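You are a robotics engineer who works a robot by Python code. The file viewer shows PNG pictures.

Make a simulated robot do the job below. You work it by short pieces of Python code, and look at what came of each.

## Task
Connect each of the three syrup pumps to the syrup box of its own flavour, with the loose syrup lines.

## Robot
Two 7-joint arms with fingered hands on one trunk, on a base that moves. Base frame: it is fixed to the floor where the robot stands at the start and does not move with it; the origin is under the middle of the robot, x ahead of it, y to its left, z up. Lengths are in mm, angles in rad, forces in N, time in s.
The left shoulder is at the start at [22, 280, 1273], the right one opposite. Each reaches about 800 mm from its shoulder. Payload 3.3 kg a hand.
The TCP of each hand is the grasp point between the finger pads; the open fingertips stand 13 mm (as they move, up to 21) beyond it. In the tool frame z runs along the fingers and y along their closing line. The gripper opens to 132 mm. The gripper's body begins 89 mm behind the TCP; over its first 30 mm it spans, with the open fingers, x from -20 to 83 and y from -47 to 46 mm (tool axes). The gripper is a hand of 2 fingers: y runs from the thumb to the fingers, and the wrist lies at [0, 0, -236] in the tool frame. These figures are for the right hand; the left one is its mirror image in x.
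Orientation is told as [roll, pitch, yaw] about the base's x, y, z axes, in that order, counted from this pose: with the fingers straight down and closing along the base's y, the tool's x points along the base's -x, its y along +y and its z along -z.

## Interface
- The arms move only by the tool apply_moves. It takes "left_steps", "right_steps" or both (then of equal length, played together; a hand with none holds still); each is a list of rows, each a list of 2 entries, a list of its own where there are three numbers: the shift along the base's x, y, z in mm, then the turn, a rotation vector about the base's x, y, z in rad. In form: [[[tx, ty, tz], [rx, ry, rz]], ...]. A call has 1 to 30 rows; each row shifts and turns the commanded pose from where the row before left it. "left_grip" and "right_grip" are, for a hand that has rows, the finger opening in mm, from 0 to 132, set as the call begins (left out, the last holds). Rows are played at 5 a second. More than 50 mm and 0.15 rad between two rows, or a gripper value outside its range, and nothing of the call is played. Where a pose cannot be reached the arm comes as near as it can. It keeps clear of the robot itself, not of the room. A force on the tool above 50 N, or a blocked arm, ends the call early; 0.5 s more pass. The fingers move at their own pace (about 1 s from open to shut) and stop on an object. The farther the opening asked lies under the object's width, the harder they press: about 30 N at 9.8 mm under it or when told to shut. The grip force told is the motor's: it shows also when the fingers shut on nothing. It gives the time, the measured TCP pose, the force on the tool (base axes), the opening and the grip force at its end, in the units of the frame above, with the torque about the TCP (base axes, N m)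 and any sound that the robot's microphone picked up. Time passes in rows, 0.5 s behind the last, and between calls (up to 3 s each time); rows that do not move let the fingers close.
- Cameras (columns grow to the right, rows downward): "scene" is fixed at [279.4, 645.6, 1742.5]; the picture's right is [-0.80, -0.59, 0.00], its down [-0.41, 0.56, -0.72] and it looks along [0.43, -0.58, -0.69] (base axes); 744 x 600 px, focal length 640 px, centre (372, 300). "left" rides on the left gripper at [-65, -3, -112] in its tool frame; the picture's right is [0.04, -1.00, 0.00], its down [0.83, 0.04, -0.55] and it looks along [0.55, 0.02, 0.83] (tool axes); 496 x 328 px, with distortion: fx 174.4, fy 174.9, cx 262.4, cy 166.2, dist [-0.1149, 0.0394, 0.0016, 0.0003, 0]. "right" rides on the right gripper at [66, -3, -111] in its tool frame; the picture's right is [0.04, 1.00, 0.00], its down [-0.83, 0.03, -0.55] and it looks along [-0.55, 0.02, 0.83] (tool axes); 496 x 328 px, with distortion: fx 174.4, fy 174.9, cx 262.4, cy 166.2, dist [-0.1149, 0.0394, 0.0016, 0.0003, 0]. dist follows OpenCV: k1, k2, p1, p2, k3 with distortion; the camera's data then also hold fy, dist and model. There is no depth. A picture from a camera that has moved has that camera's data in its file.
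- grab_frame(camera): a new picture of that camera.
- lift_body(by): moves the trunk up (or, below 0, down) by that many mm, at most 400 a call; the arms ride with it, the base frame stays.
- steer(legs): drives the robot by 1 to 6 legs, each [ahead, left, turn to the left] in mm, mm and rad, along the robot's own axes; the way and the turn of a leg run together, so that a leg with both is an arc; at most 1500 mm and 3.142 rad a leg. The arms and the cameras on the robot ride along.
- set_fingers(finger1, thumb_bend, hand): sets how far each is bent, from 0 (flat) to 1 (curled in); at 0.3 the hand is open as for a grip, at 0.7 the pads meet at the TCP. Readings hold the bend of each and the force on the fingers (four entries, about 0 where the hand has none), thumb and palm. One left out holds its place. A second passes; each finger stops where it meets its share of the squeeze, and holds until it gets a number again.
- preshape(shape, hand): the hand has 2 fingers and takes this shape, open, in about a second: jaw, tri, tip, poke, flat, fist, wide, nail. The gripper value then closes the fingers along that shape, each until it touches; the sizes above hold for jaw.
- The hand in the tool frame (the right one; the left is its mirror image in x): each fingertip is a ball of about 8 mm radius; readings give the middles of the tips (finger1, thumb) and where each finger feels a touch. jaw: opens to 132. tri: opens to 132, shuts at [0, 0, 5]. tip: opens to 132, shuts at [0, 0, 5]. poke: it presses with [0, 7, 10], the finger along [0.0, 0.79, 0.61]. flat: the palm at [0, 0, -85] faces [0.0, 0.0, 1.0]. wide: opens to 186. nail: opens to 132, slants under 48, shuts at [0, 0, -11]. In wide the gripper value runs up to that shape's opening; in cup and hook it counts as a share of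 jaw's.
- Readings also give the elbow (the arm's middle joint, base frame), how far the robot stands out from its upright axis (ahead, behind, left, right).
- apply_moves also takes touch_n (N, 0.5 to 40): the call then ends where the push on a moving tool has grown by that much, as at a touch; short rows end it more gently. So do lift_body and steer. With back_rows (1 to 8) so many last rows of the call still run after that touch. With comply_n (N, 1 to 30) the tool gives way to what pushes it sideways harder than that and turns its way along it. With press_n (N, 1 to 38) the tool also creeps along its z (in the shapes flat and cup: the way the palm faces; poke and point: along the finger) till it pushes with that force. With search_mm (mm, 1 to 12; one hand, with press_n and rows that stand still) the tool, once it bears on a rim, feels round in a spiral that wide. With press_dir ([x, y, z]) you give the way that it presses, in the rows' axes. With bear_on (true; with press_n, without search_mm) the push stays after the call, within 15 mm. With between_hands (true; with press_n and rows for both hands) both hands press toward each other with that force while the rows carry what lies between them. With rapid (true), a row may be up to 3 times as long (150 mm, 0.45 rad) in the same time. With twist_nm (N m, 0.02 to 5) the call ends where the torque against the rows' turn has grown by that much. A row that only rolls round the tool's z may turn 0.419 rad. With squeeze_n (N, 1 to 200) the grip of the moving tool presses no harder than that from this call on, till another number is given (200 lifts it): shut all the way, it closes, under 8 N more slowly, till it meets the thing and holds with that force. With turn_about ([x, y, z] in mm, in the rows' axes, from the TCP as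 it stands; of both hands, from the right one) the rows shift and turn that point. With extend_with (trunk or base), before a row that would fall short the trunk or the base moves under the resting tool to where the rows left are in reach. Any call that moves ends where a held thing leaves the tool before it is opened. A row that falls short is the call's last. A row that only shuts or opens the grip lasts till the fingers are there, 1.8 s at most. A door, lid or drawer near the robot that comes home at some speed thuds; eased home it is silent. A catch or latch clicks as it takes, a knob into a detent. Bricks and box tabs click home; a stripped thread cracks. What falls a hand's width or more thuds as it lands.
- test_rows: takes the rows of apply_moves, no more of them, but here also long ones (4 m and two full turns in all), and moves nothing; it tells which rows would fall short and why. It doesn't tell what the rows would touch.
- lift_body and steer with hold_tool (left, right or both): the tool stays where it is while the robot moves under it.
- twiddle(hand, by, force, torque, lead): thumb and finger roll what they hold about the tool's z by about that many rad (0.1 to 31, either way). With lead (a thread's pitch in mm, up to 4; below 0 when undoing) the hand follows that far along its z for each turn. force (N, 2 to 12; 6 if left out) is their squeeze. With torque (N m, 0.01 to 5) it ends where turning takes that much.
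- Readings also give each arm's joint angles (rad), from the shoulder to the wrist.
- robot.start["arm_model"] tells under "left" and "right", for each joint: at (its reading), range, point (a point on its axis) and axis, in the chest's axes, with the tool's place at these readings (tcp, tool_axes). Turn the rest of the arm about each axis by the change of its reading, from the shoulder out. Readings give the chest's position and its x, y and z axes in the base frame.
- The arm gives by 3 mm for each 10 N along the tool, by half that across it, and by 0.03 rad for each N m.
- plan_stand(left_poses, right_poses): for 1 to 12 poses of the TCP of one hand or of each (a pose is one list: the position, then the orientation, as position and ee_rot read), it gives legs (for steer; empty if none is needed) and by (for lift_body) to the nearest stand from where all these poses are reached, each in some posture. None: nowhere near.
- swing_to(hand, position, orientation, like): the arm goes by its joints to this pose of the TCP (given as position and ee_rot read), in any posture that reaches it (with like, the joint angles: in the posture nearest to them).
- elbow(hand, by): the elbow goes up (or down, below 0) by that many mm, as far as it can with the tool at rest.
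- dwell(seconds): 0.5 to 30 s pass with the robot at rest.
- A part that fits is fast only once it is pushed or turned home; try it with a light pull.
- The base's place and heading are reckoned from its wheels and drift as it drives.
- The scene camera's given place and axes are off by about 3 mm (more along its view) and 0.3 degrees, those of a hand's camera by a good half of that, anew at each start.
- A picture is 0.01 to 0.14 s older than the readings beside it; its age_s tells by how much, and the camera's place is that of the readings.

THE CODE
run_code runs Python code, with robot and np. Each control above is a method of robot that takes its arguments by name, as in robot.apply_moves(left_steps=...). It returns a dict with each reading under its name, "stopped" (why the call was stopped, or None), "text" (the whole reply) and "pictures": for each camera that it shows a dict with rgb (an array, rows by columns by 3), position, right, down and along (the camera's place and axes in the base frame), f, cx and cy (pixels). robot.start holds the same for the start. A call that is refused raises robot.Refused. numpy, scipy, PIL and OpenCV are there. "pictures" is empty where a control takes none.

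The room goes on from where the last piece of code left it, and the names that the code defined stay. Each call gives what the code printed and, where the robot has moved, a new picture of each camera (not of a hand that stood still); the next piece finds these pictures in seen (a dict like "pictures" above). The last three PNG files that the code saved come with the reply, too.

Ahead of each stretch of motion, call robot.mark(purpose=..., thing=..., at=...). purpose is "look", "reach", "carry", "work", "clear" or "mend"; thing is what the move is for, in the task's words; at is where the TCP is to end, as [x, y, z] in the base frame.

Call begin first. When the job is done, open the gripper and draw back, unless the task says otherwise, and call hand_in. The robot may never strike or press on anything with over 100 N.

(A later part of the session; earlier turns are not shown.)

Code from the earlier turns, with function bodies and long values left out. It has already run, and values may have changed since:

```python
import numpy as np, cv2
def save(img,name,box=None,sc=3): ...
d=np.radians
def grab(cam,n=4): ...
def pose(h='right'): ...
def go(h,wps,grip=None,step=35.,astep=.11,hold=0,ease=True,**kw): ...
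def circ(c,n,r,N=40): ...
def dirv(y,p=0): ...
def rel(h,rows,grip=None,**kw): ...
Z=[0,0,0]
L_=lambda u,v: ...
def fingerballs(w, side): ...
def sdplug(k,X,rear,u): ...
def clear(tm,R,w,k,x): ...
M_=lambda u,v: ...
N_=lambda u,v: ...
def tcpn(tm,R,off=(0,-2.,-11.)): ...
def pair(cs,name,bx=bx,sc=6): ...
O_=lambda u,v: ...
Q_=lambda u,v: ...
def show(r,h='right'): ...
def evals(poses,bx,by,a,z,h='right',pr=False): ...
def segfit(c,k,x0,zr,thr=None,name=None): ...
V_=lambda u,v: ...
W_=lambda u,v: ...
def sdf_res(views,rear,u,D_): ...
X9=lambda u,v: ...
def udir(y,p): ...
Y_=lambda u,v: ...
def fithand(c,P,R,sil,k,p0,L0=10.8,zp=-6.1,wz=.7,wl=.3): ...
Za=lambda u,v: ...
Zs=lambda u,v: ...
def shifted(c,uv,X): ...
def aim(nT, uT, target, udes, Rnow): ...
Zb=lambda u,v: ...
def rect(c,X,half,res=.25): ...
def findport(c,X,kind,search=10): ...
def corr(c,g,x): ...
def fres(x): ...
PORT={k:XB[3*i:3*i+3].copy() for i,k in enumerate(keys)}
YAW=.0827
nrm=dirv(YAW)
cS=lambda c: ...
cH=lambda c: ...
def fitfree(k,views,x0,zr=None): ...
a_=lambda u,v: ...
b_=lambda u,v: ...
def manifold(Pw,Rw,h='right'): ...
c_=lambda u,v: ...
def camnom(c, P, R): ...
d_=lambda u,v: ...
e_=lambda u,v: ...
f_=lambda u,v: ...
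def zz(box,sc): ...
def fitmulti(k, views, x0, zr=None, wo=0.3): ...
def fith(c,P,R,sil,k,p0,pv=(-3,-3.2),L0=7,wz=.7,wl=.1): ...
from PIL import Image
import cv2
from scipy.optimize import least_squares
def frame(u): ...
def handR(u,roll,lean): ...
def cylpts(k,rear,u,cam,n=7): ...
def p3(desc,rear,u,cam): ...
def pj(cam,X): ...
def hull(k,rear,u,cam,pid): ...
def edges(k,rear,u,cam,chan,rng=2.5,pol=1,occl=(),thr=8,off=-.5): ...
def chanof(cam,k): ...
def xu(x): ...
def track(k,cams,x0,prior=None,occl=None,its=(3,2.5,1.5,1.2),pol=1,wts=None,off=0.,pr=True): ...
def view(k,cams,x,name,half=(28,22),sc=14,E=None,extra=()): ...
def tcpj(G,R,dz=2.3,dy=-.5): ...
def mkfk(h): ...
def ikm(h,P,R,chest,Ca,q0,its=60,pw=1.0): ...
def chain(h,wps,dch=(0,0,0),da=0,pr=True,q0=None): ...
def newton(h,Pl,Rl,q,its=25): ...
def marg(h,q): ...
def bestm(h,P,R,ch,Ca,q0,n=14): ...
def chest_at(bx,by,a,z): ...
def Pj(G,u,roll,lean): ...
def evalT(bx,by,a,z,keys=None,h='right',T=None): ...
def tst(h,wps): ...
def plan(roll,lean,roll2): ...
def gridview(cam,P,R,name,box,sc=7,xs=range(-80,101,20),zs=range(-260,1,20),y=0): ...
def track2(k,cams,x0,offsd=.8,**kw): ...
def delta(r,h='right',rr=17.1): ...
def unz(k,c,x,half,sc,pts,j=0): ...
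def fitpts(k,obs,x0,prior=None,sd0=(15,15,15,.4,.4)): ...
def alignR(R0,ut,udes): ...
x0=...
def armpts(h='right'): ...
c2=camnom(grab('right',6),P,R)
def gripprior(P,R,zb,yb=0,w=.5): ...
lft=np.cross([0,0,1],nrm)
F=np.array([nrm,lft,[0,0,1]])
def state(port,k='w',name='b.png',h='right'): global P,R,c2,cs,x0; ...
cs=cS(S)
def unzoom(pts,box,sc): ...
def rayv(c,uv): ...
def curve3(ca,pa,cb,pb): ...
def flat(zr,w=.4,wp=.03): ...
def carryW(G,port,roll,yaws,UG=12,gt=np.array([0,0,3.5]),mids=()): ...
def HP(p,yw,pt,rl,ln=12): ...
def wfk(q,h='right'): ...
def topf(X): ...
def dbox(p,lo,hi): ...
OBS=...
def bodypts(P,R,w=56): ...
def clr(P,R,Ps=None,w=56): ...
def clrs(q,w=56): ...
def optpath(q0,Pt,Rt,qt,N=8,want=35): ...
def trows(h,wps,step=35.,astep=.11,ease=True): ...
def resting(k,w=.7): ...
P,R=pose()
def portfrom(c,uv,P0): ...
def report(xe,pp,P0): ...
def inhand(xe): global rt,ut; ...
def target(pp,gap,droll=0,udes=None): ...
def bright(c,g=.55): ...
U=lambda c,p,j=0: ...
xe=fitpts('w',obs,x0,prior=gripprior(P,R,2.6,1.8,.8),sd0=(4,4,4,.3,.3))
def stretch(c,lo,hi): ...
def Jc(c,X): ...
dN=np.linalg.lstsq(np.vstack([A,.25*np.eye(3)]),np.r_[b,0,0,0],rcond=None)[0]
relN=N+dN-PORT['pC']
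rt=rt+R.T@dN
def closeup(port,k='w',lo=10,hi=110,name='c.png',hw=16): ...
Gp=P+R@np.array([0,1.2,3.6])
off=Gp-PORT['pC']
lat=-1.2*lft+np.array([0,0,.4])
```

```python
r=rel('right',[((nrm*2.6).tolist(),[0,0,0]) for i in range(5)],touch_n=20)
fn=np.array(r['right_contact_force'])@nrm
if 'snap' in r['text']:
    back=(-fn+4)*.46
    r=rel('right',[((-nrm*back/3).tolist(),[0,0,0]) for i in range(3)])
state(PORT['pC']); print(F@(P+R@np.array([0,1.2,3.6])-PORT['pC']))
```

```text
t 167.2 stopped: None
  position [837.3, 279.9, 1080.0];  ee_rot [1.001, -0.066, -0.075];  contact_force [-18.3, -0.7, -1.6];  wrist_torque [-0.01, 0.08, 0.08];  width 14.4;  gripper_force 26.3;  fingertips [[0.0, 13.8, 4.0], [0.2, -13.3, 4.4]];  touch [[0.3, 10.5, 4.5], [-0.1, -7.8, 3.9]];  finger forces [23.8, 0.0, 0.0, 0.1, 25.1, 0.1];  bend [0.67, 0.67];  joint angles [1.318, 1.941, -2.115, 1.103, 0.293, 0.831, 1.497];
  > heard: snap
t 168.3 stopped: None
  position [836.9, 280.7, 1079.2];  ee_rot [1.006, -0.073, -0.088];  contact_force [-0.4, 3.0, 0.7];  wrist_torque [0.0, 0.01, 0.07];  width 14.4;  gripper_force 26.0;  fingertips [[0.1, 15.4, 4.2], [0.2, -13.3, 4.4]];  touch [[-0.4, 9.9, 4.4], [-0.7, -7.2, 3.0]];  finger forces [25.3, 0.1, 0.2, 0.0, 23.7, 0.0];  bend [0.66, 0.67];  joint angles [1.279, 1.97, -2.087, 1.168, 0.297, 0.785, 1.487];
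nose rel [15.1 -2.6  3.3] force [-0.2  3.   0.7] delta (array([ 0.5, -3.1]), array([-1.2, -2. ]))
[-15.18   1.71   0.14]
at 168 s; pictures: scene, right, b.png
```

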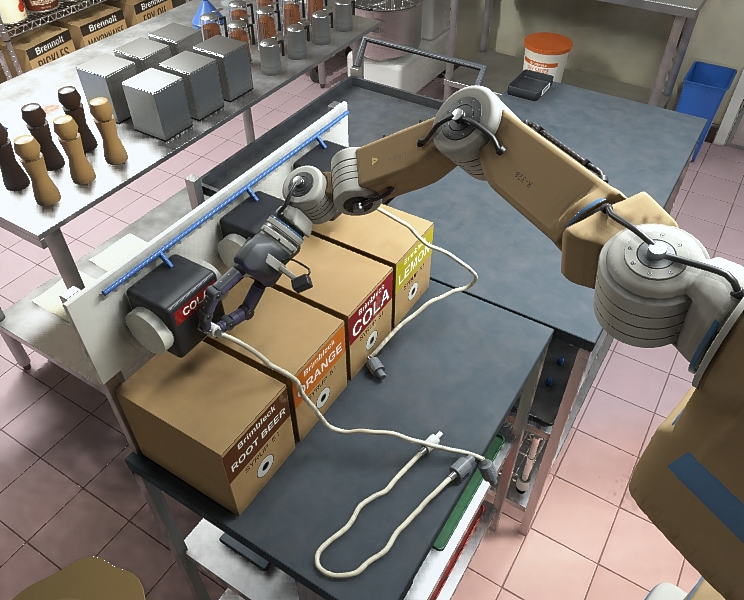

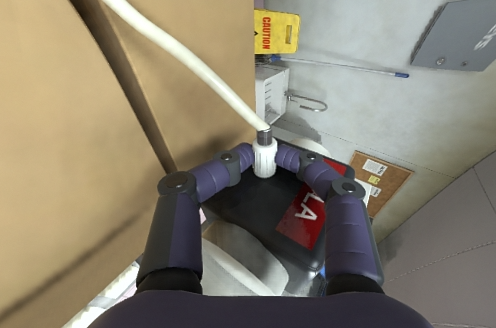

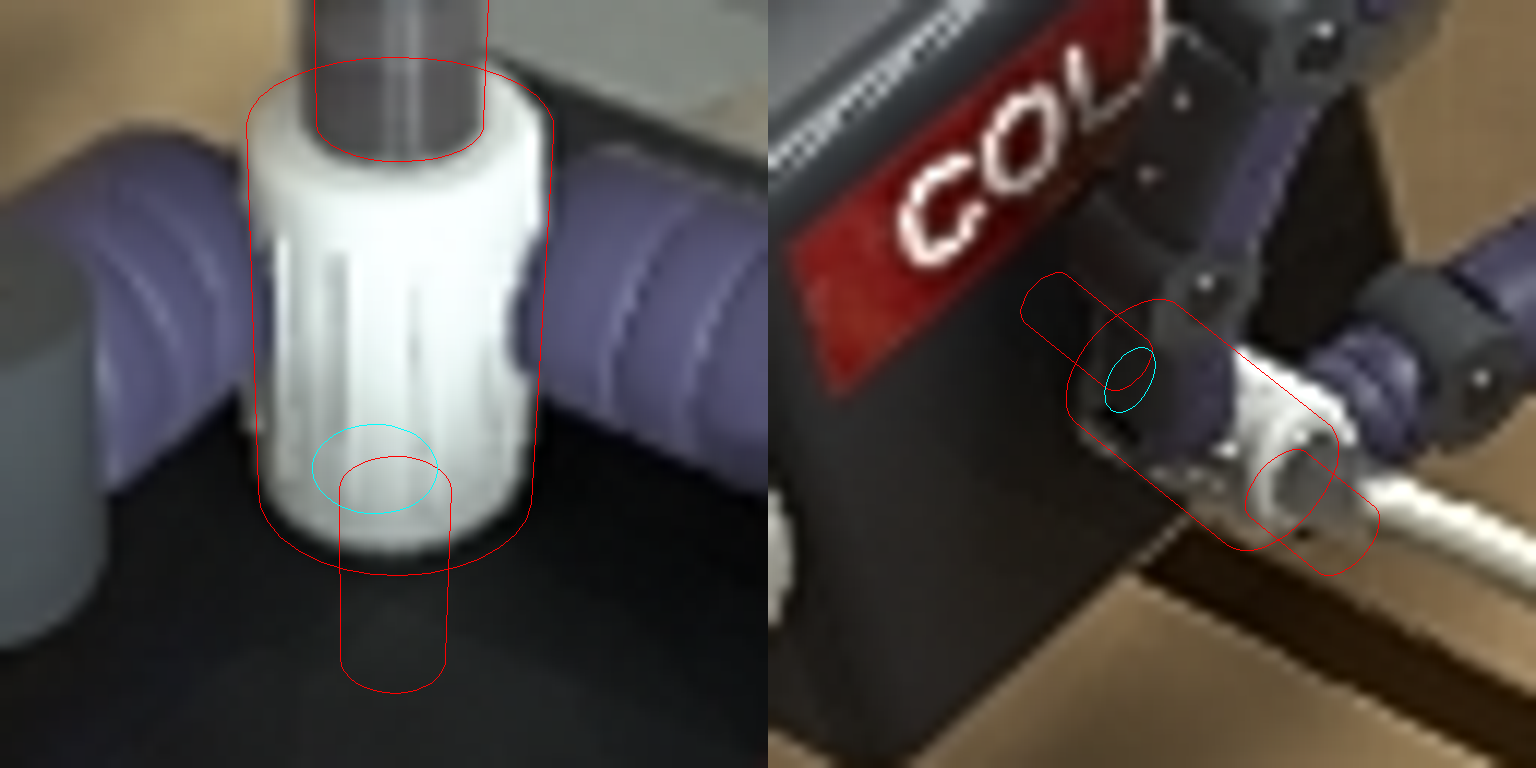

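```python
r=rel('right',[((-nrm*2.5).tolist(),[0,0,0])]); fn=np.array(r['right_contact_force'])@nrm; print('pull',fn)
P,R=pose(); Pc=P-45*R[:,2]-12*nrm
robot.mark(purpose='clear',thing='white plug of the cola line',at=Pc.tolist())
r=rel('right',[([0,0,0],[0,0,0])]+[(((Pc-P)*f).tolist(),[0,0,0]) for f in(.2,.4,.4)],grip=48)
S=grab('scene',8); cs=cS(S); save(S['rgb'],'s.png',(290,190,520,500),5)
cr=cH(grab('right',4)); cl=grab('left',8); save(cl['rgb'],'l.png',(376,80,496,240),8)
```

```text
t 168.7 stopped: None
  position [836.5, 280.4, 1079.2];  ee_rot [1.005, -0.075, -0.091];  contact_force [5.5, 3.6, -0.8];  wrist_torque [0.06, 0.0, 0.04];  width 14.3;  gripper_force 25.8;  fingertips [[0.1, 15.4, 4.2], [0.2, -13.3, 4.4]];  touch [[-1.3, 10.1, 4.2], [-0.2, -7.9, 4.3]];  finger forces [24.5, 0.0, 0.0, 0.2, 23.5, 0.0];  bend [0.66, 0.67];  joint angles [1.269, 1.979, -2.077, 1.189, 0.297, 0.771, 1.484];
pull 5.778583419993059
t 171.7 stopped: None
  position [814.5, 239.0, 1102.9];  ee_rot [1.002, -0.077, -0.085];  contact_force [-0.3, 0.3, 0.4];  wrist_torque [0.02, 0.01, -0.02];  width 48.8;  gripper_force 0.1;  fingertips [[-0.4, 32.0, 5.2], [0.0, -32.5, 4.2]];  finger forces [0.1, 0.0, 0.0, 0.0, 0.0, 0.0];  bend [0.56, 0.55];  joint angles [1.169, 2.124, -2.005, 1.312, 0.3, 0.803, 1.459];
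at 172 s; pictures: scene, right, s.png, l.png
```

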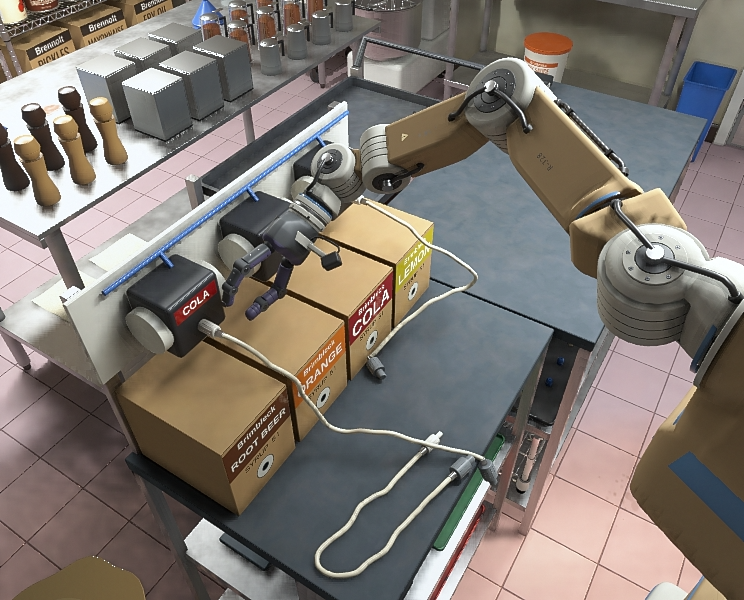

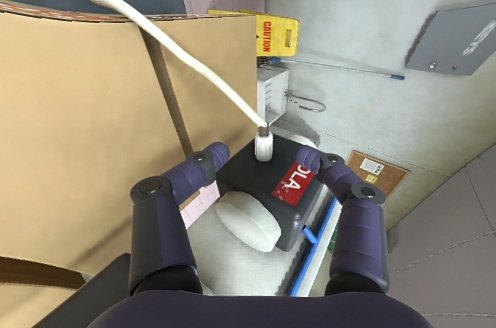

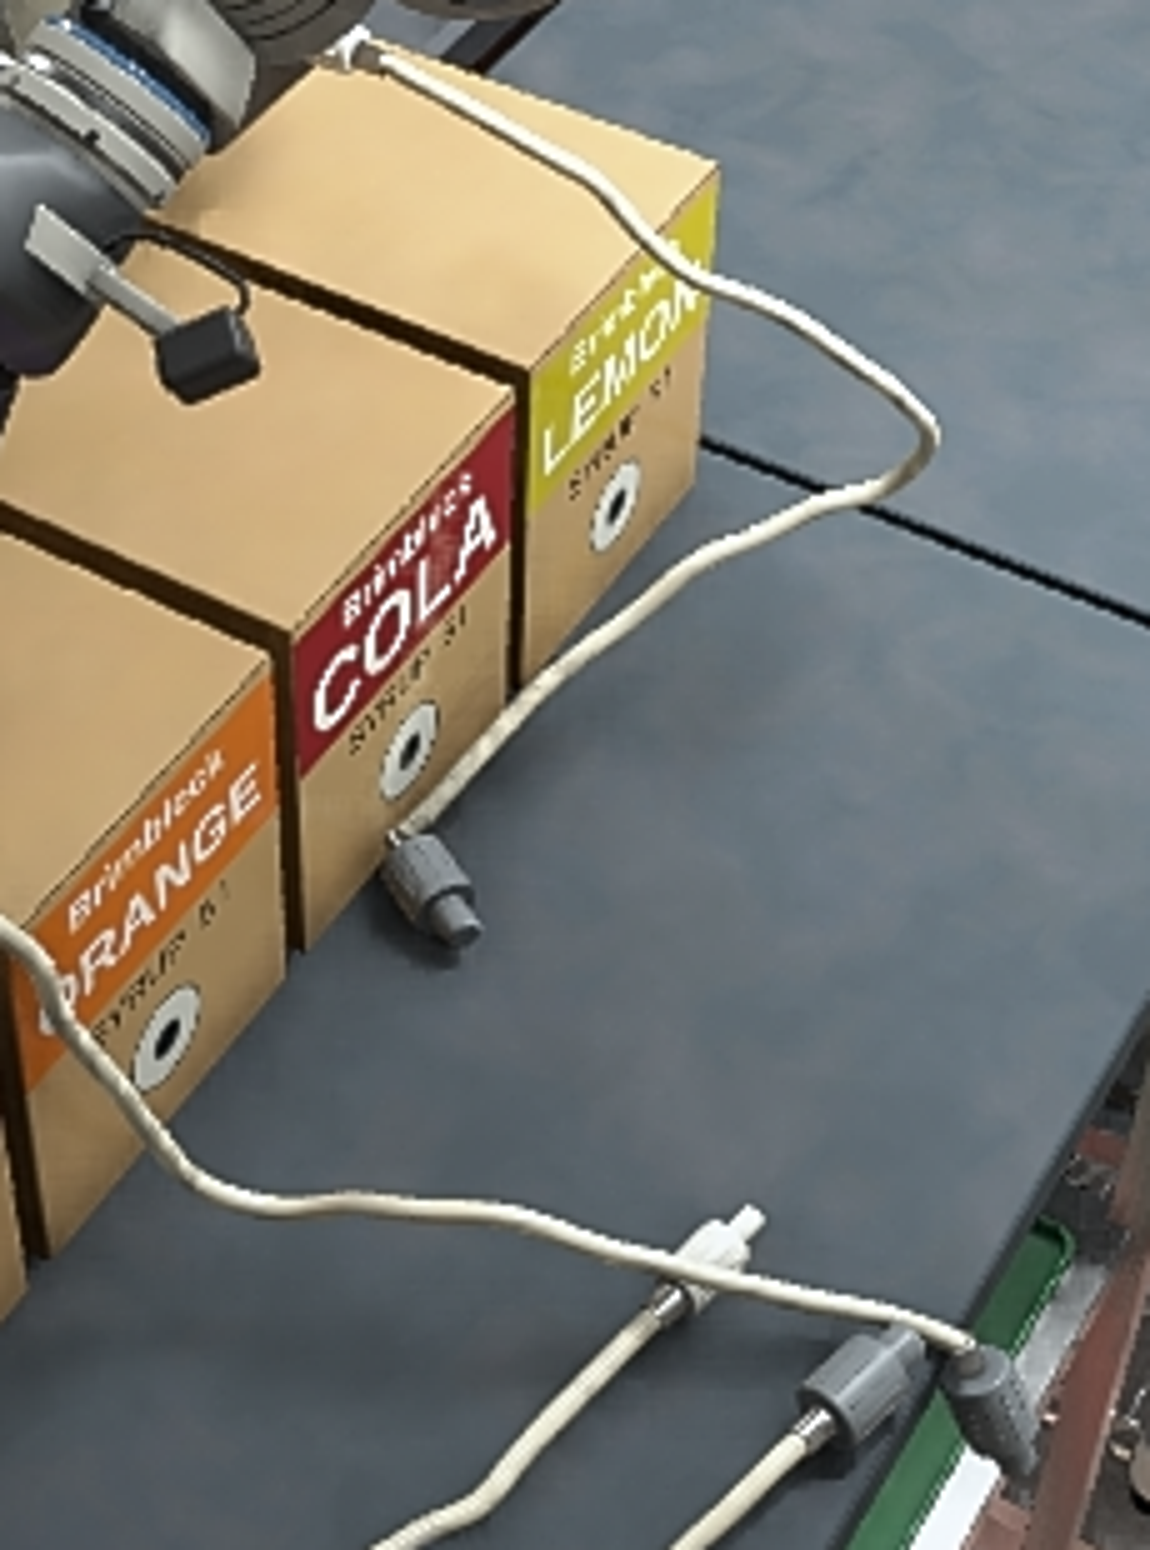

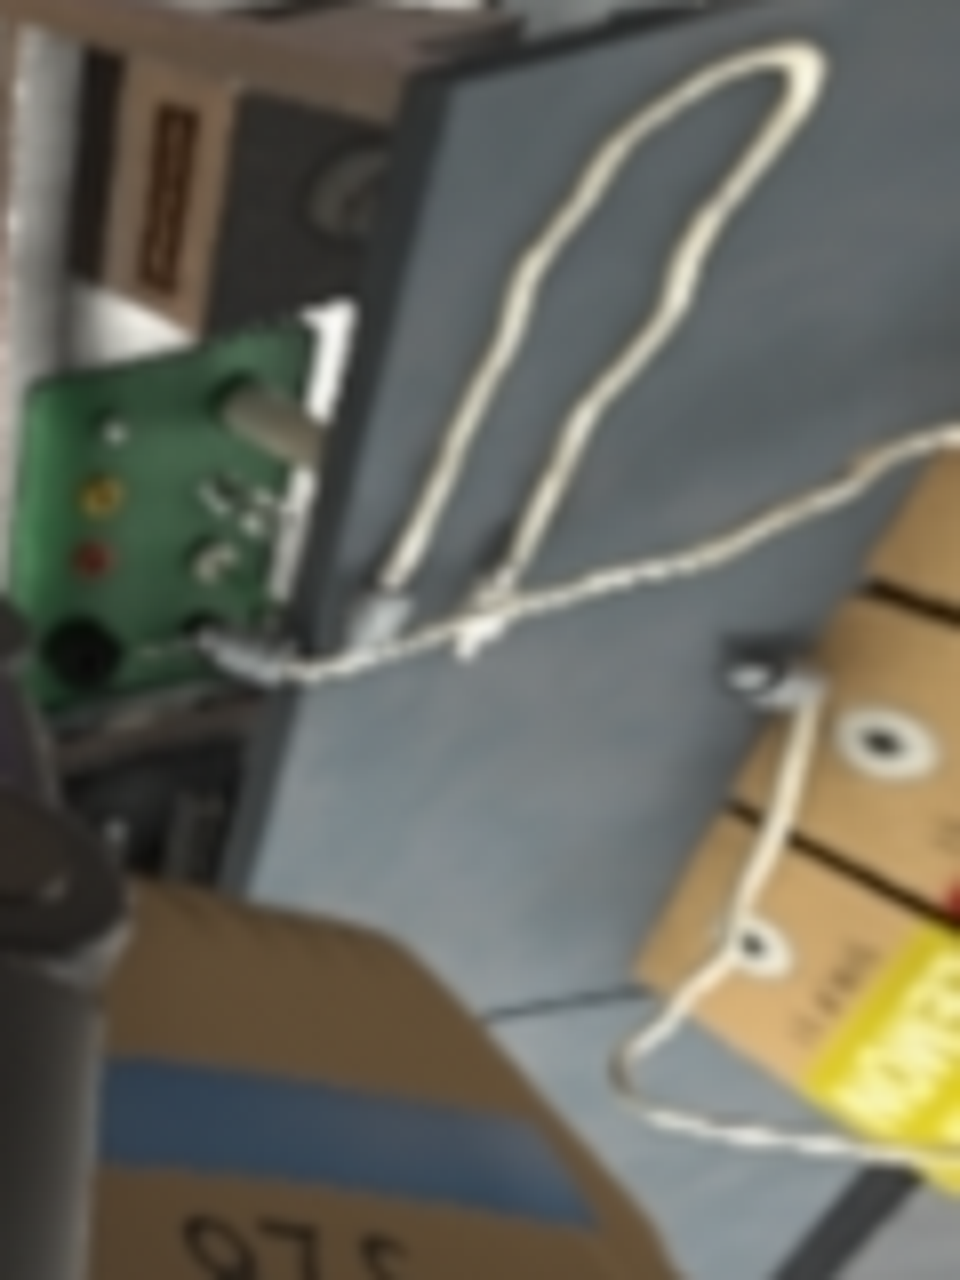

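```python
bs=(290,190); bl=(376,80)
H2=curve3(cs,unzoom([(400,830),(480,750),(580,655),(700,560),(850,495),(915,465),(932,425),(800,320),(700,278),(590,180)],bs,5),cl,unzoom([(812,690),(790,800),(750,890),(730,950),(670,1020),(625,1065),(622,1090),(660,1115),(780,1142),(955,1158)],bl,8))
H3=curve3(cs,unzoom([(965,1345),(850,1310),(700,1265),(520,1215),(350,1203),(220,1190),(150,1130),(60,1010)],bs,5),cl,unzoom([(285,672),(330,668),(420,640),(520,605),(700,560),(790,515),(870,465),(955,435)],bl,8))
print(H2);print(H3)
for nm,pts,z in [('g2',[(415,855),(463,933)],835),('w1',[(690,1280),(755,1215)],831),('g1',[(825,1412),(910,1338)],835)]:
    v=rayv(cs,unzoom(pts,bs,5)); o=np.array(cs['position']); X=o+v*((z-o[2])/v[:,2:]); dd=X[1]-X[0]; print(nm,np.round(X,1).tolist(),np.round(np.degrees(np.arctan2(dd[1],dd[0]))),round(np.linalg.norm(dd),1),np.round(topf(X[0])))
print(curve3(cs,unzoom([(975,1365),(1020,1468)],bs,5),cl,unzoom([(285,672),(200,638)],bl,8)))
save(bright(cs)['rgb'],'a.png',(350,340,400,390),14); save(bright(cs)['rgb'],'b.png',(440,435,510,495),12)
```

```text
[[ 757.   10.  823.    0.]
 [ 745.  -25.  845.    1.]
 [ 733.  -73.  864.    1.]
 [ 712. -121.  890.    1.]
 [ 676. -168.  909.    0.]
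 [ 659. -186.  920.    0.]
 [ 654. -184.  945.    0.]
 [ 696. -150.  998.    0.]
 [ 876. -387.  775.    0.]
 [1033. -530.  673.    0.]]
[[475.  73. 816.   0.]
 [508.  95. 834.   0.]
 [556. 112. 837.   0.]
 [605. 147. 865.   0.]
 [656. 172. 855.   0.]
 [696. 190. 849.   3.]
 [750. 166. 811.   4.]
 [857. 101. 729.   0.]]
g2 [[738.9, 24.8, 835.0], [702.8, 44.1, 835.0]] 152.0 40.9 [[-14.  19. -31.]]
w1 [[557.7, 115.3, 831.0], [554.1, 80.8, 831.0]] -96.0 34.7 [[-187.  125.  -35.]]
g1 [[495.1, 133.0, 835.0], [487.1, 93.2, 835.0]] -101.0 40.6 [[-248.  147.  -31.]]
[[477.  54. 778.   0.]
 [448.  72. 765.   4.]]
Traceback (most recent call last):
  File "code138", line 9, in <module>
    save(bright(cs)['rgb'],'a.png',(350,340,400,390),14); save(bright(cs)['rgb'],'b.png',(440,435,510,495),12)
    ~~~~^^^^^^^^^^^^^^^^^^^^^^^^^^^^^^^^^^^^^^^^^^^^^^^^
  File "code1", line 10, in save
    im=Image.fromarray(img)
TypeError: Cannot handle this data type: (1, 1, 3), <f8
at 172 s; pictures: none, as the robot has not moved
```

```python
xg2=np.r_[739,24.5,835.3,d(152),0]; xg3=np.r_[470,72,808,d(170),d(-45)]
view('g',[bright(cs,.8),bright(cl,.8)],xg2,'a.png',half=(24,24),sc=16)
view('g',[bright(cs,.8),bright(cl,.8)],xg3,'b.png',half=(24,24),sc=16)
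```

```text
at 172 s; pictures: a.png, b.png
```

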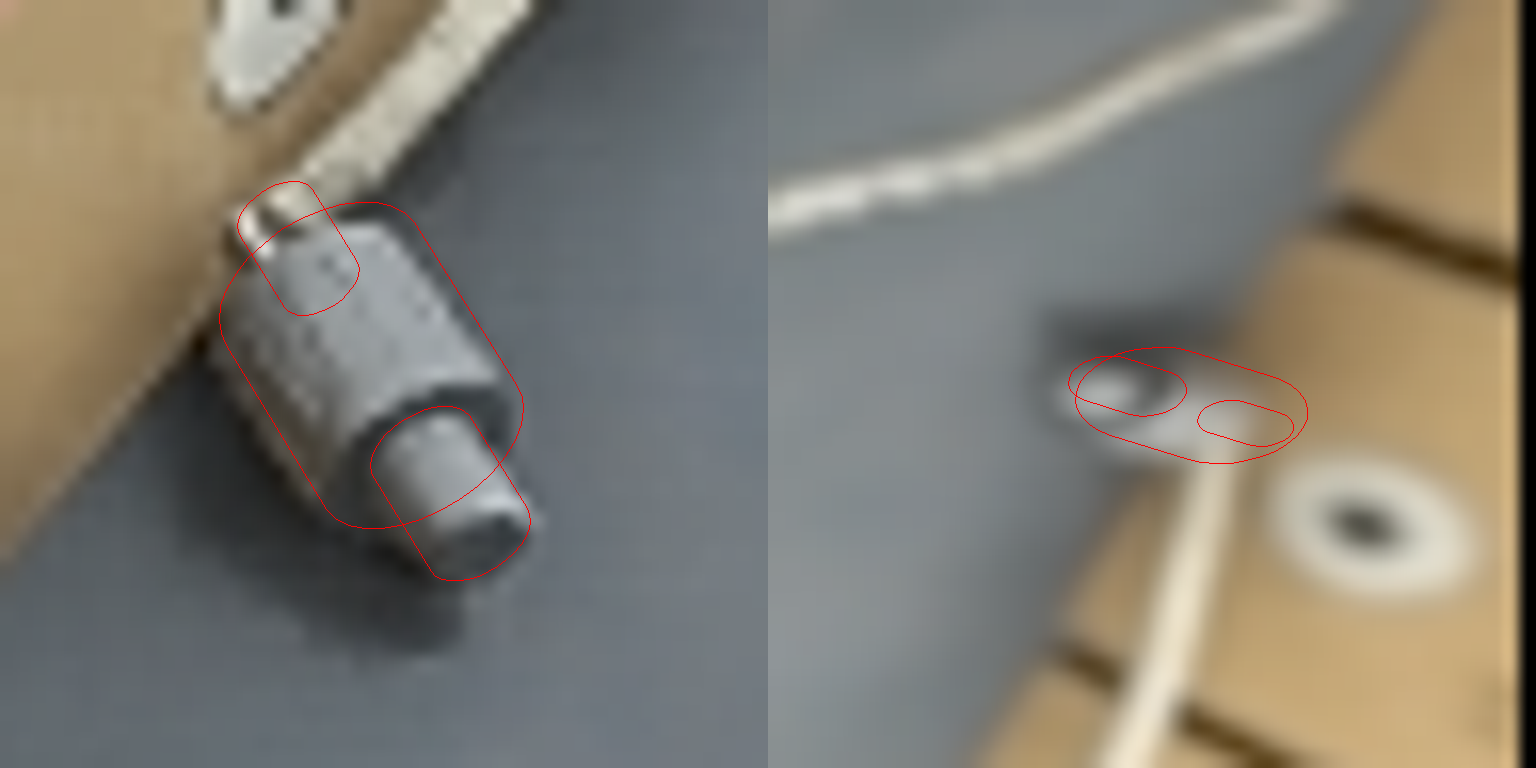

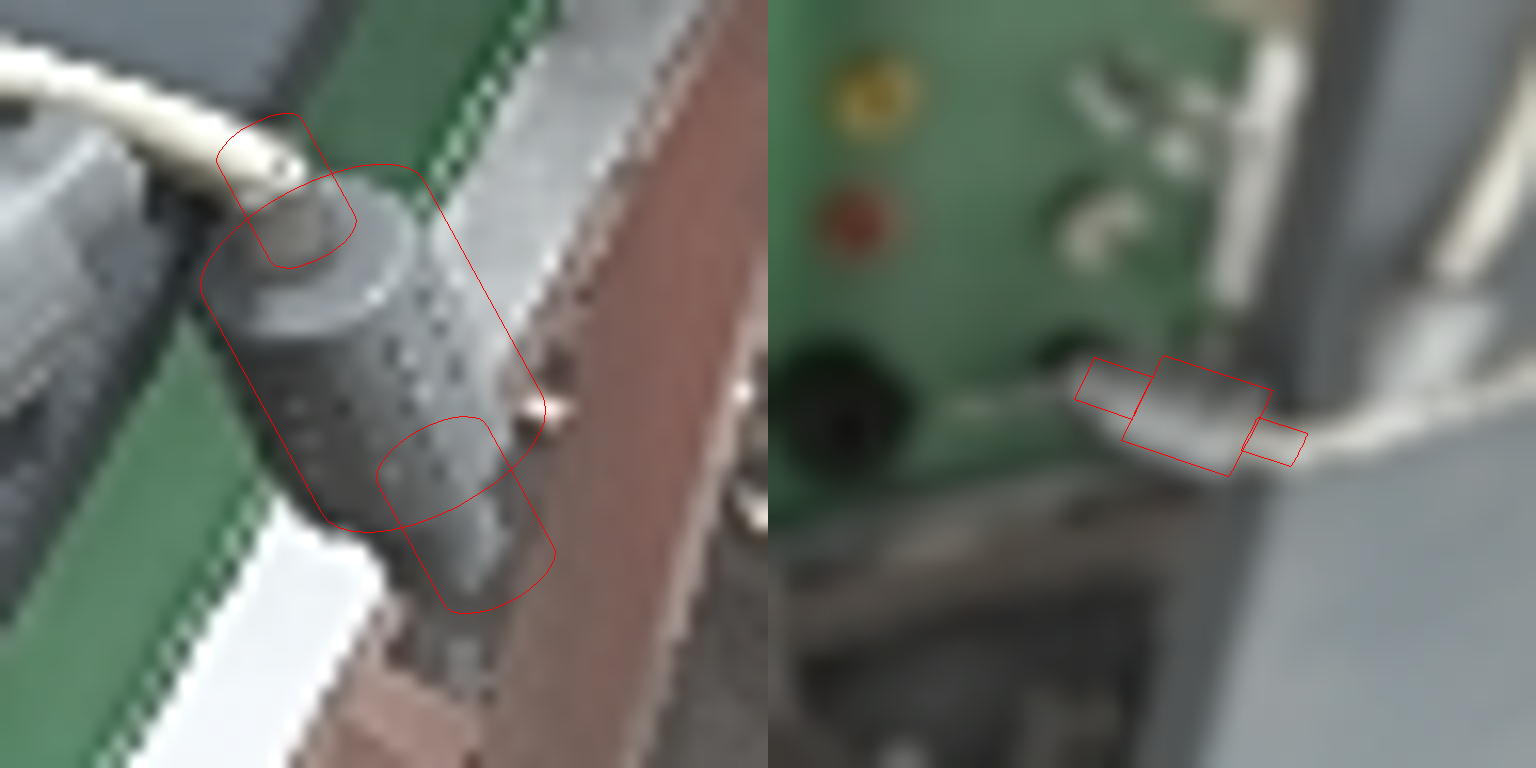

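```python
P,R=pose()
def planeview(cam,P,R,sc=8):
    ys=np.arange(-90,90,1/sc); zs=np.arange(-130,25,1/sc); Y,Zz=np.meshgrid(ys,zs)
    X=P+Y.reshape(-1,1)*R[:,1]+Zz.reshape(-1,1)*R[:,2]; uv=pj(cam,X).astype(np.float32)
    im=cv2.remap(np.clip(cam['rgb'],0,255).astype(np.uint8),uv[:,0].reshape(Y.shape),uv[:,1].reshape(Y.shape),cv2.INTER_CUBIC)
    for y in range(-80,90,20):
        for z in range(-120,25,20):
            p=(int((y+90)*sc),int((z+130)*sc)); cv2.circle(im,p,3,(0,255,0),-1)
            if y==-80 or z==20: cv2.putText(im,f'{y},{z}',p,0,.5,(255,255,0),1)
    return im
print((np.array(cs['position'])-P)@R/np.linalg.norm(np.array(cs['position'])-P))
Image.fromarray(planeview(bright(cs,.6),P,R,7)).save('a.png')
```

```text
[ 0.56  0.83 -0.07]
at 172 s; pictures: a.png
```

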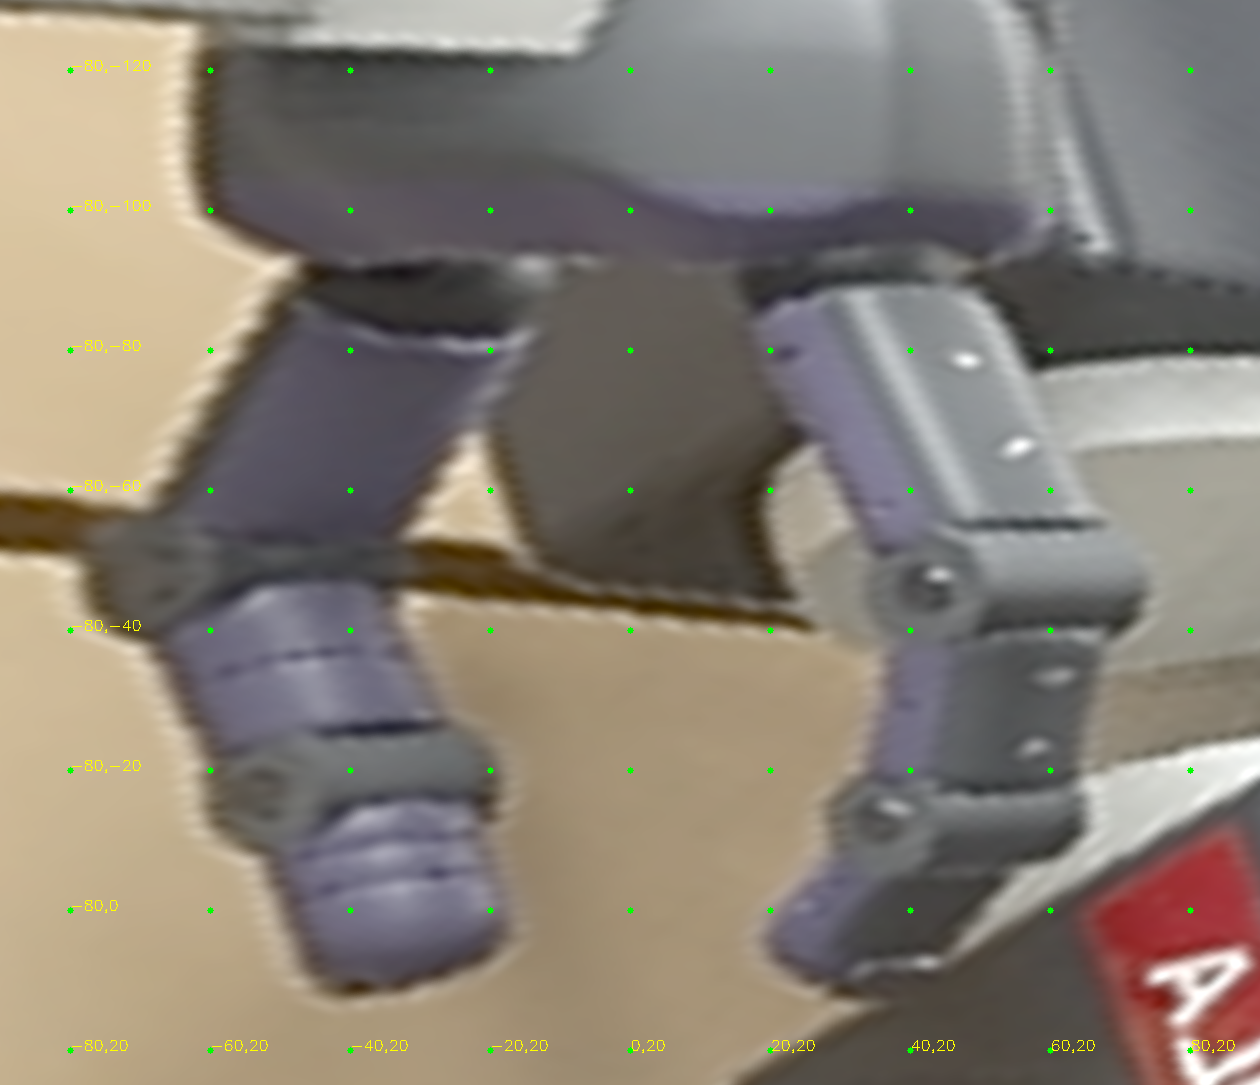

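```python
def bodypts(P,R,w=56):
    t=w/2+8; pip=55-.45*(32-t)
    L=[((0,t,5),8),((0,-t,5),8),((0,t+13,-15),11),((0,-t-13,-15),11),((0,pip,-47),12),((0,-pip,-47),12),((0,26,-100),22),((0,-26,-100),22),((70,-3,-118),17),((-30,0,-105),11),((-30,0,-125),11),((0,0,-150),33),((0,0,-190),36),((0,0,-236),48),((0,0,-125),30)]
    return [(P+R@np.array(p,float),r) for p,r in L]
U=lambda c,p,j=0:unz('g',c,xg2,(24,24),16,p,j)
obs=[(cs,0,U(cs,[(385,218),(440,295),(500,390),(212,345),(260,430),(315,505)]),1),(cs,1,U(cs,[(525,495),(535,545),(480,592),(430,575),(395,520),(490,445)]),1),(cs,2,U(cs,[(238,235),(265,195)]),.5)]
xg2f=fitpts('g',obs,xg2,prior=flat(835.0,.3,.02))
rear,u=xu(xg2f)
for ug in(14,18):
  for lam in(-15,-25,-35,-45):
    print(ug,lam,[ (rho,clr(*(lambda R:(rear+ug*u-R@np.array([0,0,4.3]),R))(handR(u,d(rho),d(lam))),None,36)) for rho in(0,8,16,24)])
```

```text
rear [738.4  27.3 835. ] yaw,pitch [155.5  -0.2] sd [0.5 0.5 0.4 1.1 1.1] res px [-0.3  0.2  0.6  0.  -0.1 -0.  -0.3 -0.  -0.1 -0.2 -0.  -0.4  0.3 -0.3 -0.   0.1]
14 -15 [(0, (-17, 8)), (8, (-13, 8)), (16, (-4, 8)), (24, (-6, 0))]
14 -25 [(0, (-2, 8)), (8, (1, 0)), (16, (-3, 0)), (24, (-6, 0))]
14 -35 [(0, (4, 0)), (8, (1, 0)), (16, (-3, 0)), (24, (-6, 0))]
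14 -45 [(0, (5, 0)), (8, (1, 0)), (16, (-3, 0)), (24, (-6, 0))]
18 -15 [(0, (-17, 8)), (8, (-10, 8)), (16, (-3, 0)), (24, (-6, 0))]
18 -25 [(0, (2, 8)), (8, (1, 0)), (16, (-3, 0)), (24, (-6, 0))]
18 -35 [(0, (4, 0)), (8, (1, 0)), (16, (-3, 0)), (24, (-6, 0))]
18 -45 [(0, (5, 0)), (8, (1, 0)), (16, (-3, 0)), (24, (-6, 0))]
at 172 s; pictures: none, as the robot has not moved
```

```python
rear,u=xu(xg2f); u=dirv(xg2f[3]); UG=14.5; G=rear+UG*u; G[2]=835.0
gtg=np.array([0,0,4.7])
def PG(p,yw,pt,rl,ln,gt=gtg): R=handR(dirv(d(yw),d(pt)),d(rl),d(ln)); return np.array(p,float)-R@gt,R
P1,R1=PG(G,np.degrees(xg2f[3]),0,0,-35)
print([ (i,round(min(dbox(topf(p)[0],lo,hi) for lo,hi in OBS)-r)) for i,(p,r) in enumerate(bodypts(P1,R1,36))])
W=[HP((770,185,1110),25,0,-25,5),HP((700,110,1060),85,0,0,-5),HP((668,62,935),145,0,0,-28),(P1-32*R1[:,2],R1)]
SW=[PG((705,44,835),145,0,0,-30),PG((688,58,835),125,0,0,-8),PG((683,72,835),105,0,0,19)]
CW=[PG((678,100,858),75,0,0,19),PG((680,145,868),30,0,0,19),PG(PORT['bO']-nrm*(42-UG+10),np.degrees(YAW),0,0,19)]
allw=W+[(P1,R1)]+SW+CW+[(CW[-1][0]+nrm*25,CW[-1][1])]
print([clr(p,R_,None,30) for p,R_ in allw]); print(tst('right',allw)); print(trows('right',W,35,.13))
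```

```text
[(0, 5), (1, 5), (2, 18), (3, 7), (4, 43), (5, 16), (6, 70), (7, 45), (8, 20), (9, 75), (10, 91), (11, 72), (12, 89), (13, 106), (14, 62)]
[(59, 5), (62, 1), (53, 3), (24, 1), (5, 0), (5, 0), (5, 0), (1, 5), (15, 5), (38, 0), (29, 1), (4, 1)]
every row is in reach
every row is in reach
at 172 s; pictures: scene
```

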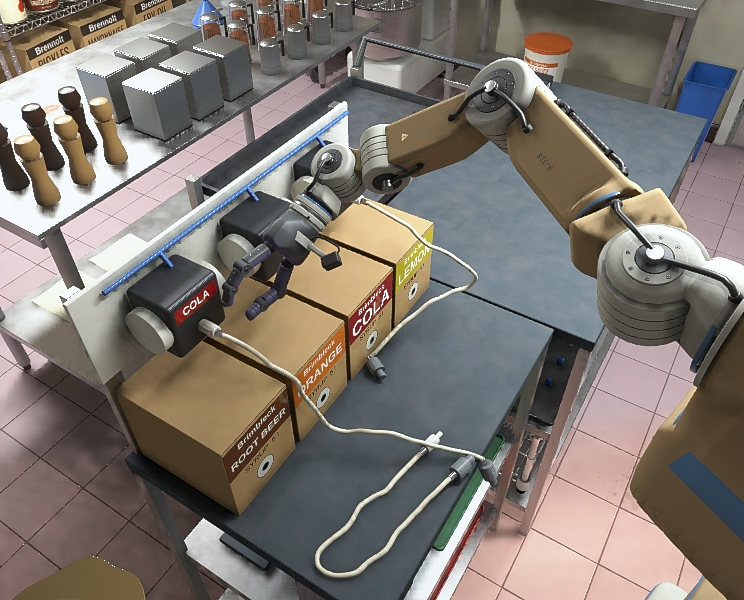

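```python
robot.mark(purpose='reach',thing='grey plug of the orange line',at=P1.tolist())
r=go('right',W,grip=36,astep=.13,hold=1)
P,R=pose(); c1=camnom(grab('right',6),P,R); cs1=cS(grab('scene',6))
view('g',[bright(c1,.8),bright(cs1,.8)],xg2f,'b.png',half=(36,36),sc=10,extra=[circ(PORT['bC'],nrm,7)])
```

```text
t 177.7 stopped: None
  position [707.4, 42.4, 866.6];  ee_rot [0.004, 0.609, 2.718];  contact_force [-0.6, 0.2, -0.1];  wrist_torque [0.0, 0.01, 0.02];  width 36.7;  gripper_force 0.1;  fingertips [[0.2, 25.4, 5.8], [0.8, -25.8, 5.1]];  finger forces [0.0, 0.1, 0.0, 0.0, 0.0, 0.1];  bend [0.59, 0.59];  joint angles [-0.789, 1.695, -0.757, 1.904, -0.321, -0.801, -1.04];
at 178 s; pictures: scene, right, b.png
```

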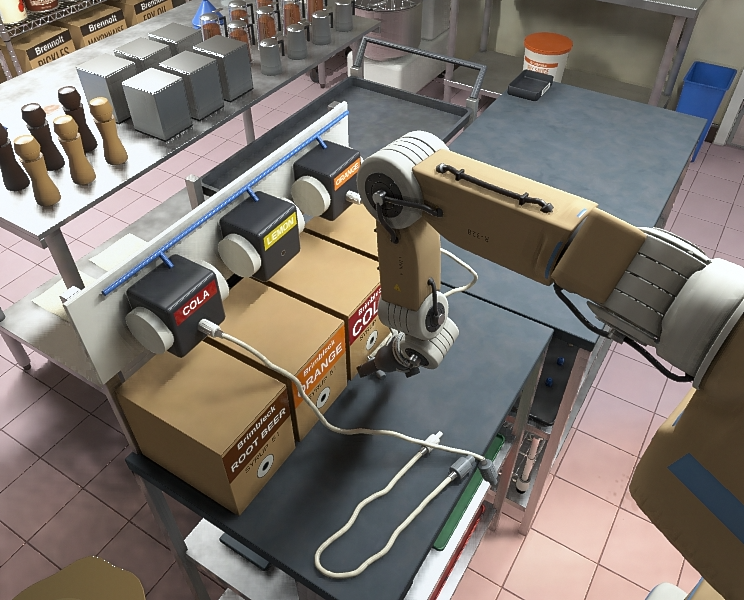

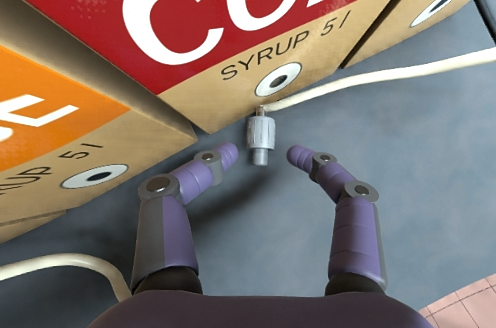

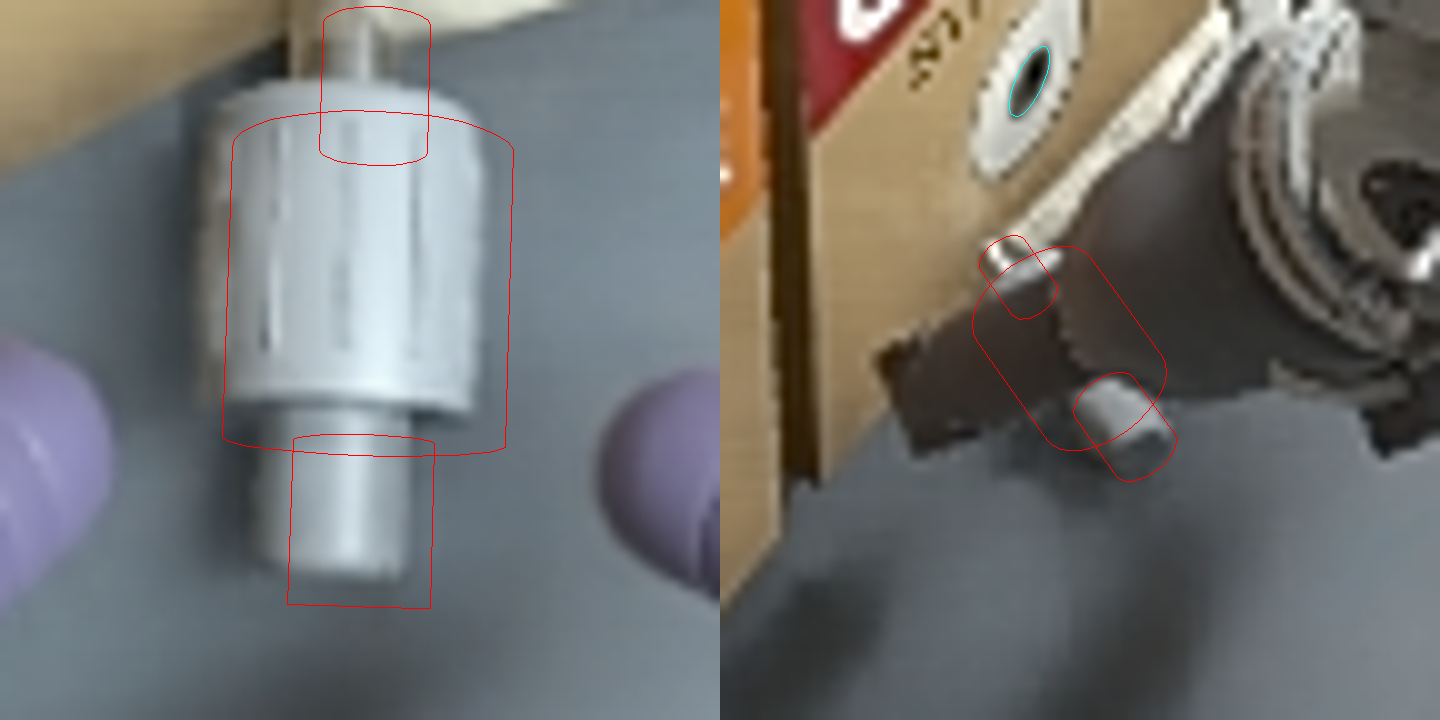

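```python
def rectify(c,X,half=30,sc=6):
    t=np.arange(-half,half,1/sc)+.5/sc; A,B=np.meshgrid(t,t); Xs=X-A.reshape(-1,1)*lft-B.reshape(-1,1)*Z
    uv=pj(c,Xs).astype(np.float32); return cv2.remap(np.clip(c['rgb'],0,255).astype(np.uint8),uv[:,0].reshape(A.shape),uv[:,1].reshape(A.shape),cv2.INTER_CUBIC)
def rectview(items,name,half=30,sc=8):
    ims=[]
    for c,X in items:
        im=rectify(c,X,half,sc); m=half*sc
        for rr in(7,19): cv2.circle(im,(m,m),rr*sc,(0,255,255),1)
        cv2.drawMarker(im,(m,m),(255,0,0),0,12,1); ims.append(im)
    Image.fromarray(np.hstack(ims)).save(name)
rectview([(c1,PORT['bC']),(c1,PORT['bO']),(cs1,PORT['bC'])],'a.png')
U=lambda c,p,j=0:unz('g',c,xg2f,(36,36),10,p,j)
obs=[(c1,0,U(c1,[(205,140),(198,380),(484,150),(474,385),(300,84),(420,88),(225,410),(450,415)]),1),(c1,1,U(c1,[(260,470),(258,550),(410,470),(407,555),(300,575),(370,578)]),1),(c1,2,U(c1,[(290,45),(398,45)]),.7)]
xg=fitpts('g',obs,xg2f,prior=flat(835.0,.5,.015)); rear,u=xu(xg); print(topf(rear))
view('g',[bright(c1,.8),bright(cs1,.8)],xg,'b.png',half=(36,36),sc=10)
```

```text
rear [742.2  28.7 835. ] yaw,pitch [155.8  -0.8] sd [0.2 0.2 0.6 0.5 1. ] res px [ 0.2  0.2 -0.1  0.4  0.4  0.1  0.6  0.7 -0.4 -0.4 -0.4 -0.3 -0.1 -0.2 -0.2  0.1  0.1  0. ]
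[[-10.77  22.9  -30.92]]
at 178 s; pictures: a.png, b.png
```

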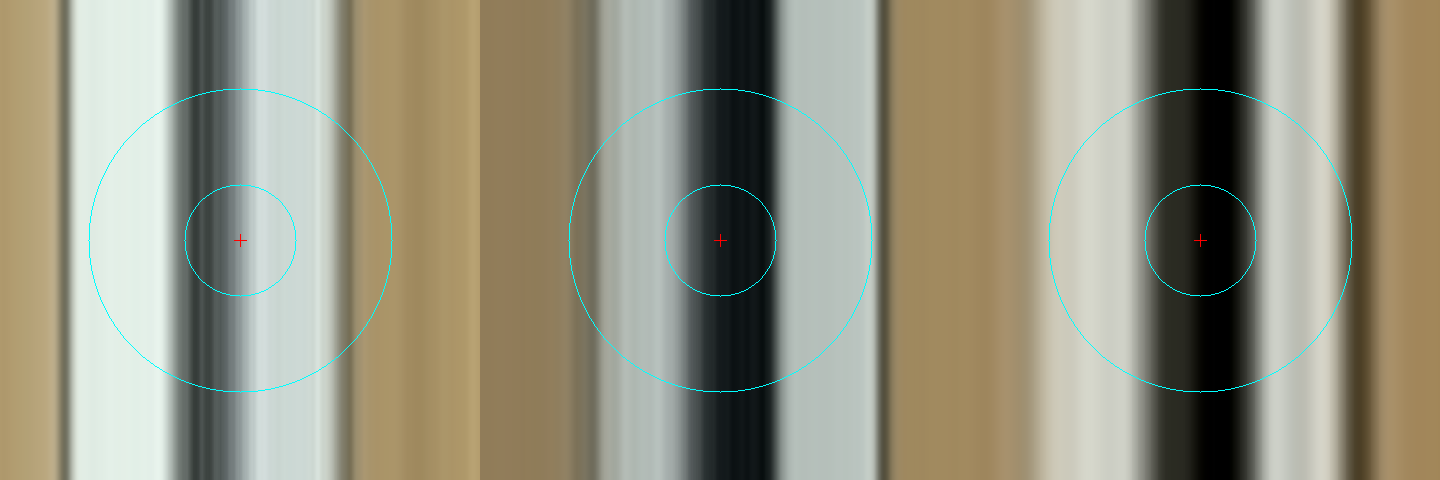

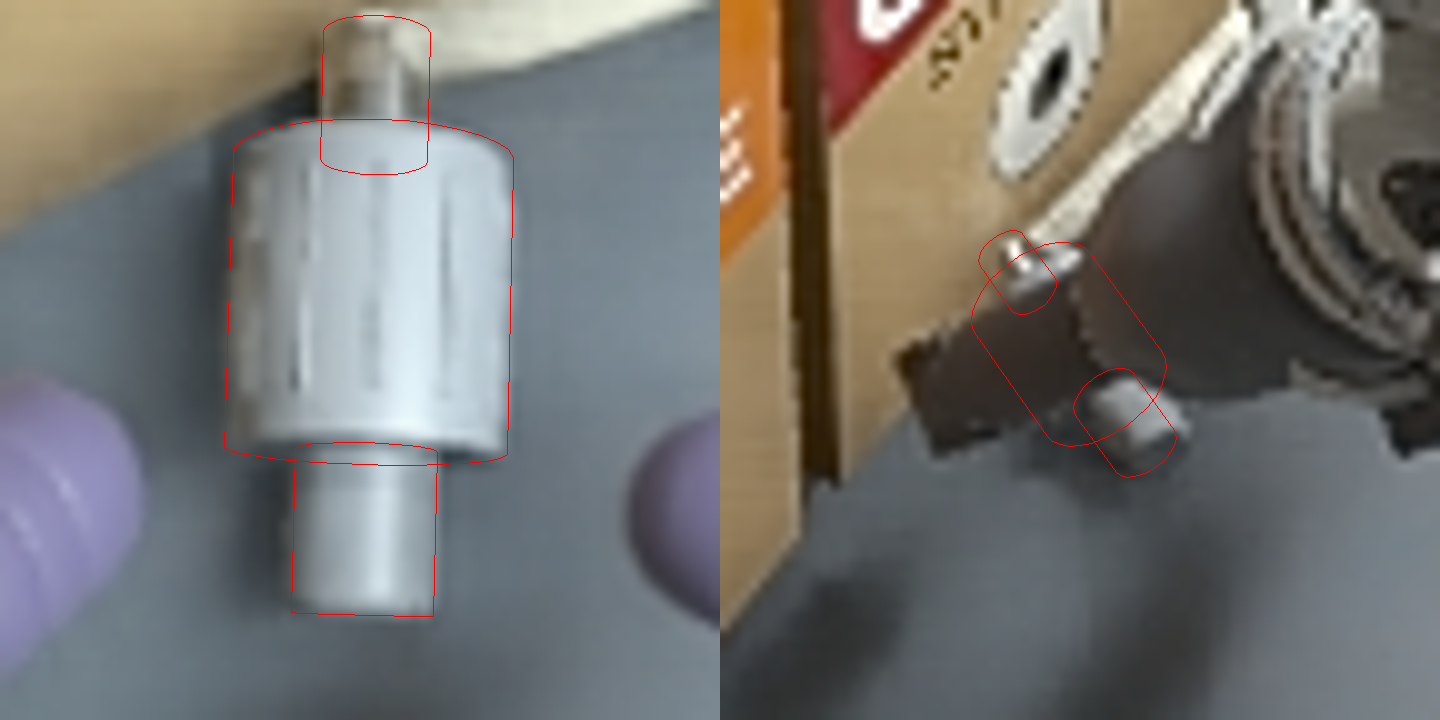

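```python
UP=np.array([0,0,1.])
def rectify(c,X,half=30,sc=6):
    t=np.arange(-half,half,1/sc)+.5/sc; A,B=np.meshgrid(t,t); Xs=X-A.reshape(-1,1)*lft-B.reshape(-1,1)*UP
    uv=pj(c,Xs).astype(np.float32); return cv2.remap(np.clip(c['rgb'],0,255).astype(np.uint8),uv[:,0].reshape(A.shape),uv[:,1].reshape(A.shape),cv2.INTER_CUBIC)
def ringpos(c,X,half=34,sc=4):
    """centre of the white ring of a box port as seen by c, in the face plane"""
    im=rectify(c,X,half,sc).astype(float); m=((im[...,2]/(im[...,0]+1)>.8)).astype(np.uint8)
    m=cv2.morphologyEx(m,cv2.MORPH_OPEN,np.ones((5,5),np.uint8))
    cn=max(cv2.findContours(m,cv2.RETR_EXTERNAL,cv2.CHAIN_APPROX_NONE)[0],key=cv2.contourArea).reshape(-1,2)
    s=least_squares(lambda q:np.linalg.norm(cn-q[:2],axis=1)-q[2],[half*sc,half*sc,18*sc],loss='soft_l1',f_scale=1.)
    a,b=(s.x[:2]+.5)/sc-half; return X-a*lft-b*UP,s.x[2]/sc,np.std(s.fun)/sc
rectview([(c1,PORT['bC']),(c1,PORT['bO']),(c1,PORT['bL']),(cs1,PORT['bC'])],'a.png',sc=6)
obs=[]
for k in('bC','bO'):
    q,rr,sd=ringpos(c1,PORT[k]); print(k,F@(q-PORT[k]),rr,sd); obs.append((k,pj(c1,q)[0]))
for k in('bC','bO','bL'):
    q,rr,sd=ringpos(cs,PORT[k]); print('scene',k,F@(q-PORT[k]),rr,sd)
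s=least_squares(lambda t:np.r_[np.concatenate([pj(c1,PORT[k]+t)[0]-uv for k,uv in obs])/.3,t/4],np.zeros(3)); print('world offset in reading frame',s.x,s.fun)
```

```text
bC [-0.    4.46  6.98] 18.707267015183955 0.231689633761038
bO [-0.   -2.07  5.4 ] 18.887259010528684 0.23477593729839413
scene bC [-0.    0.61  0.49] 18.984530306083155 0.4507820412483897
scene bO [ 0.    4.75 -0.31] 22.315784246753047 6.508719823924294
scene bL [-0.    0.32  0.39] 19.27964532806132 0.5438982293003307
world offset in reading frame [2.16 2.39 0.5 ] [ 0.65  1.31 -0.67 -1.25  0.54  0.6   0.13]
at 178 s; pictures: a.png
```

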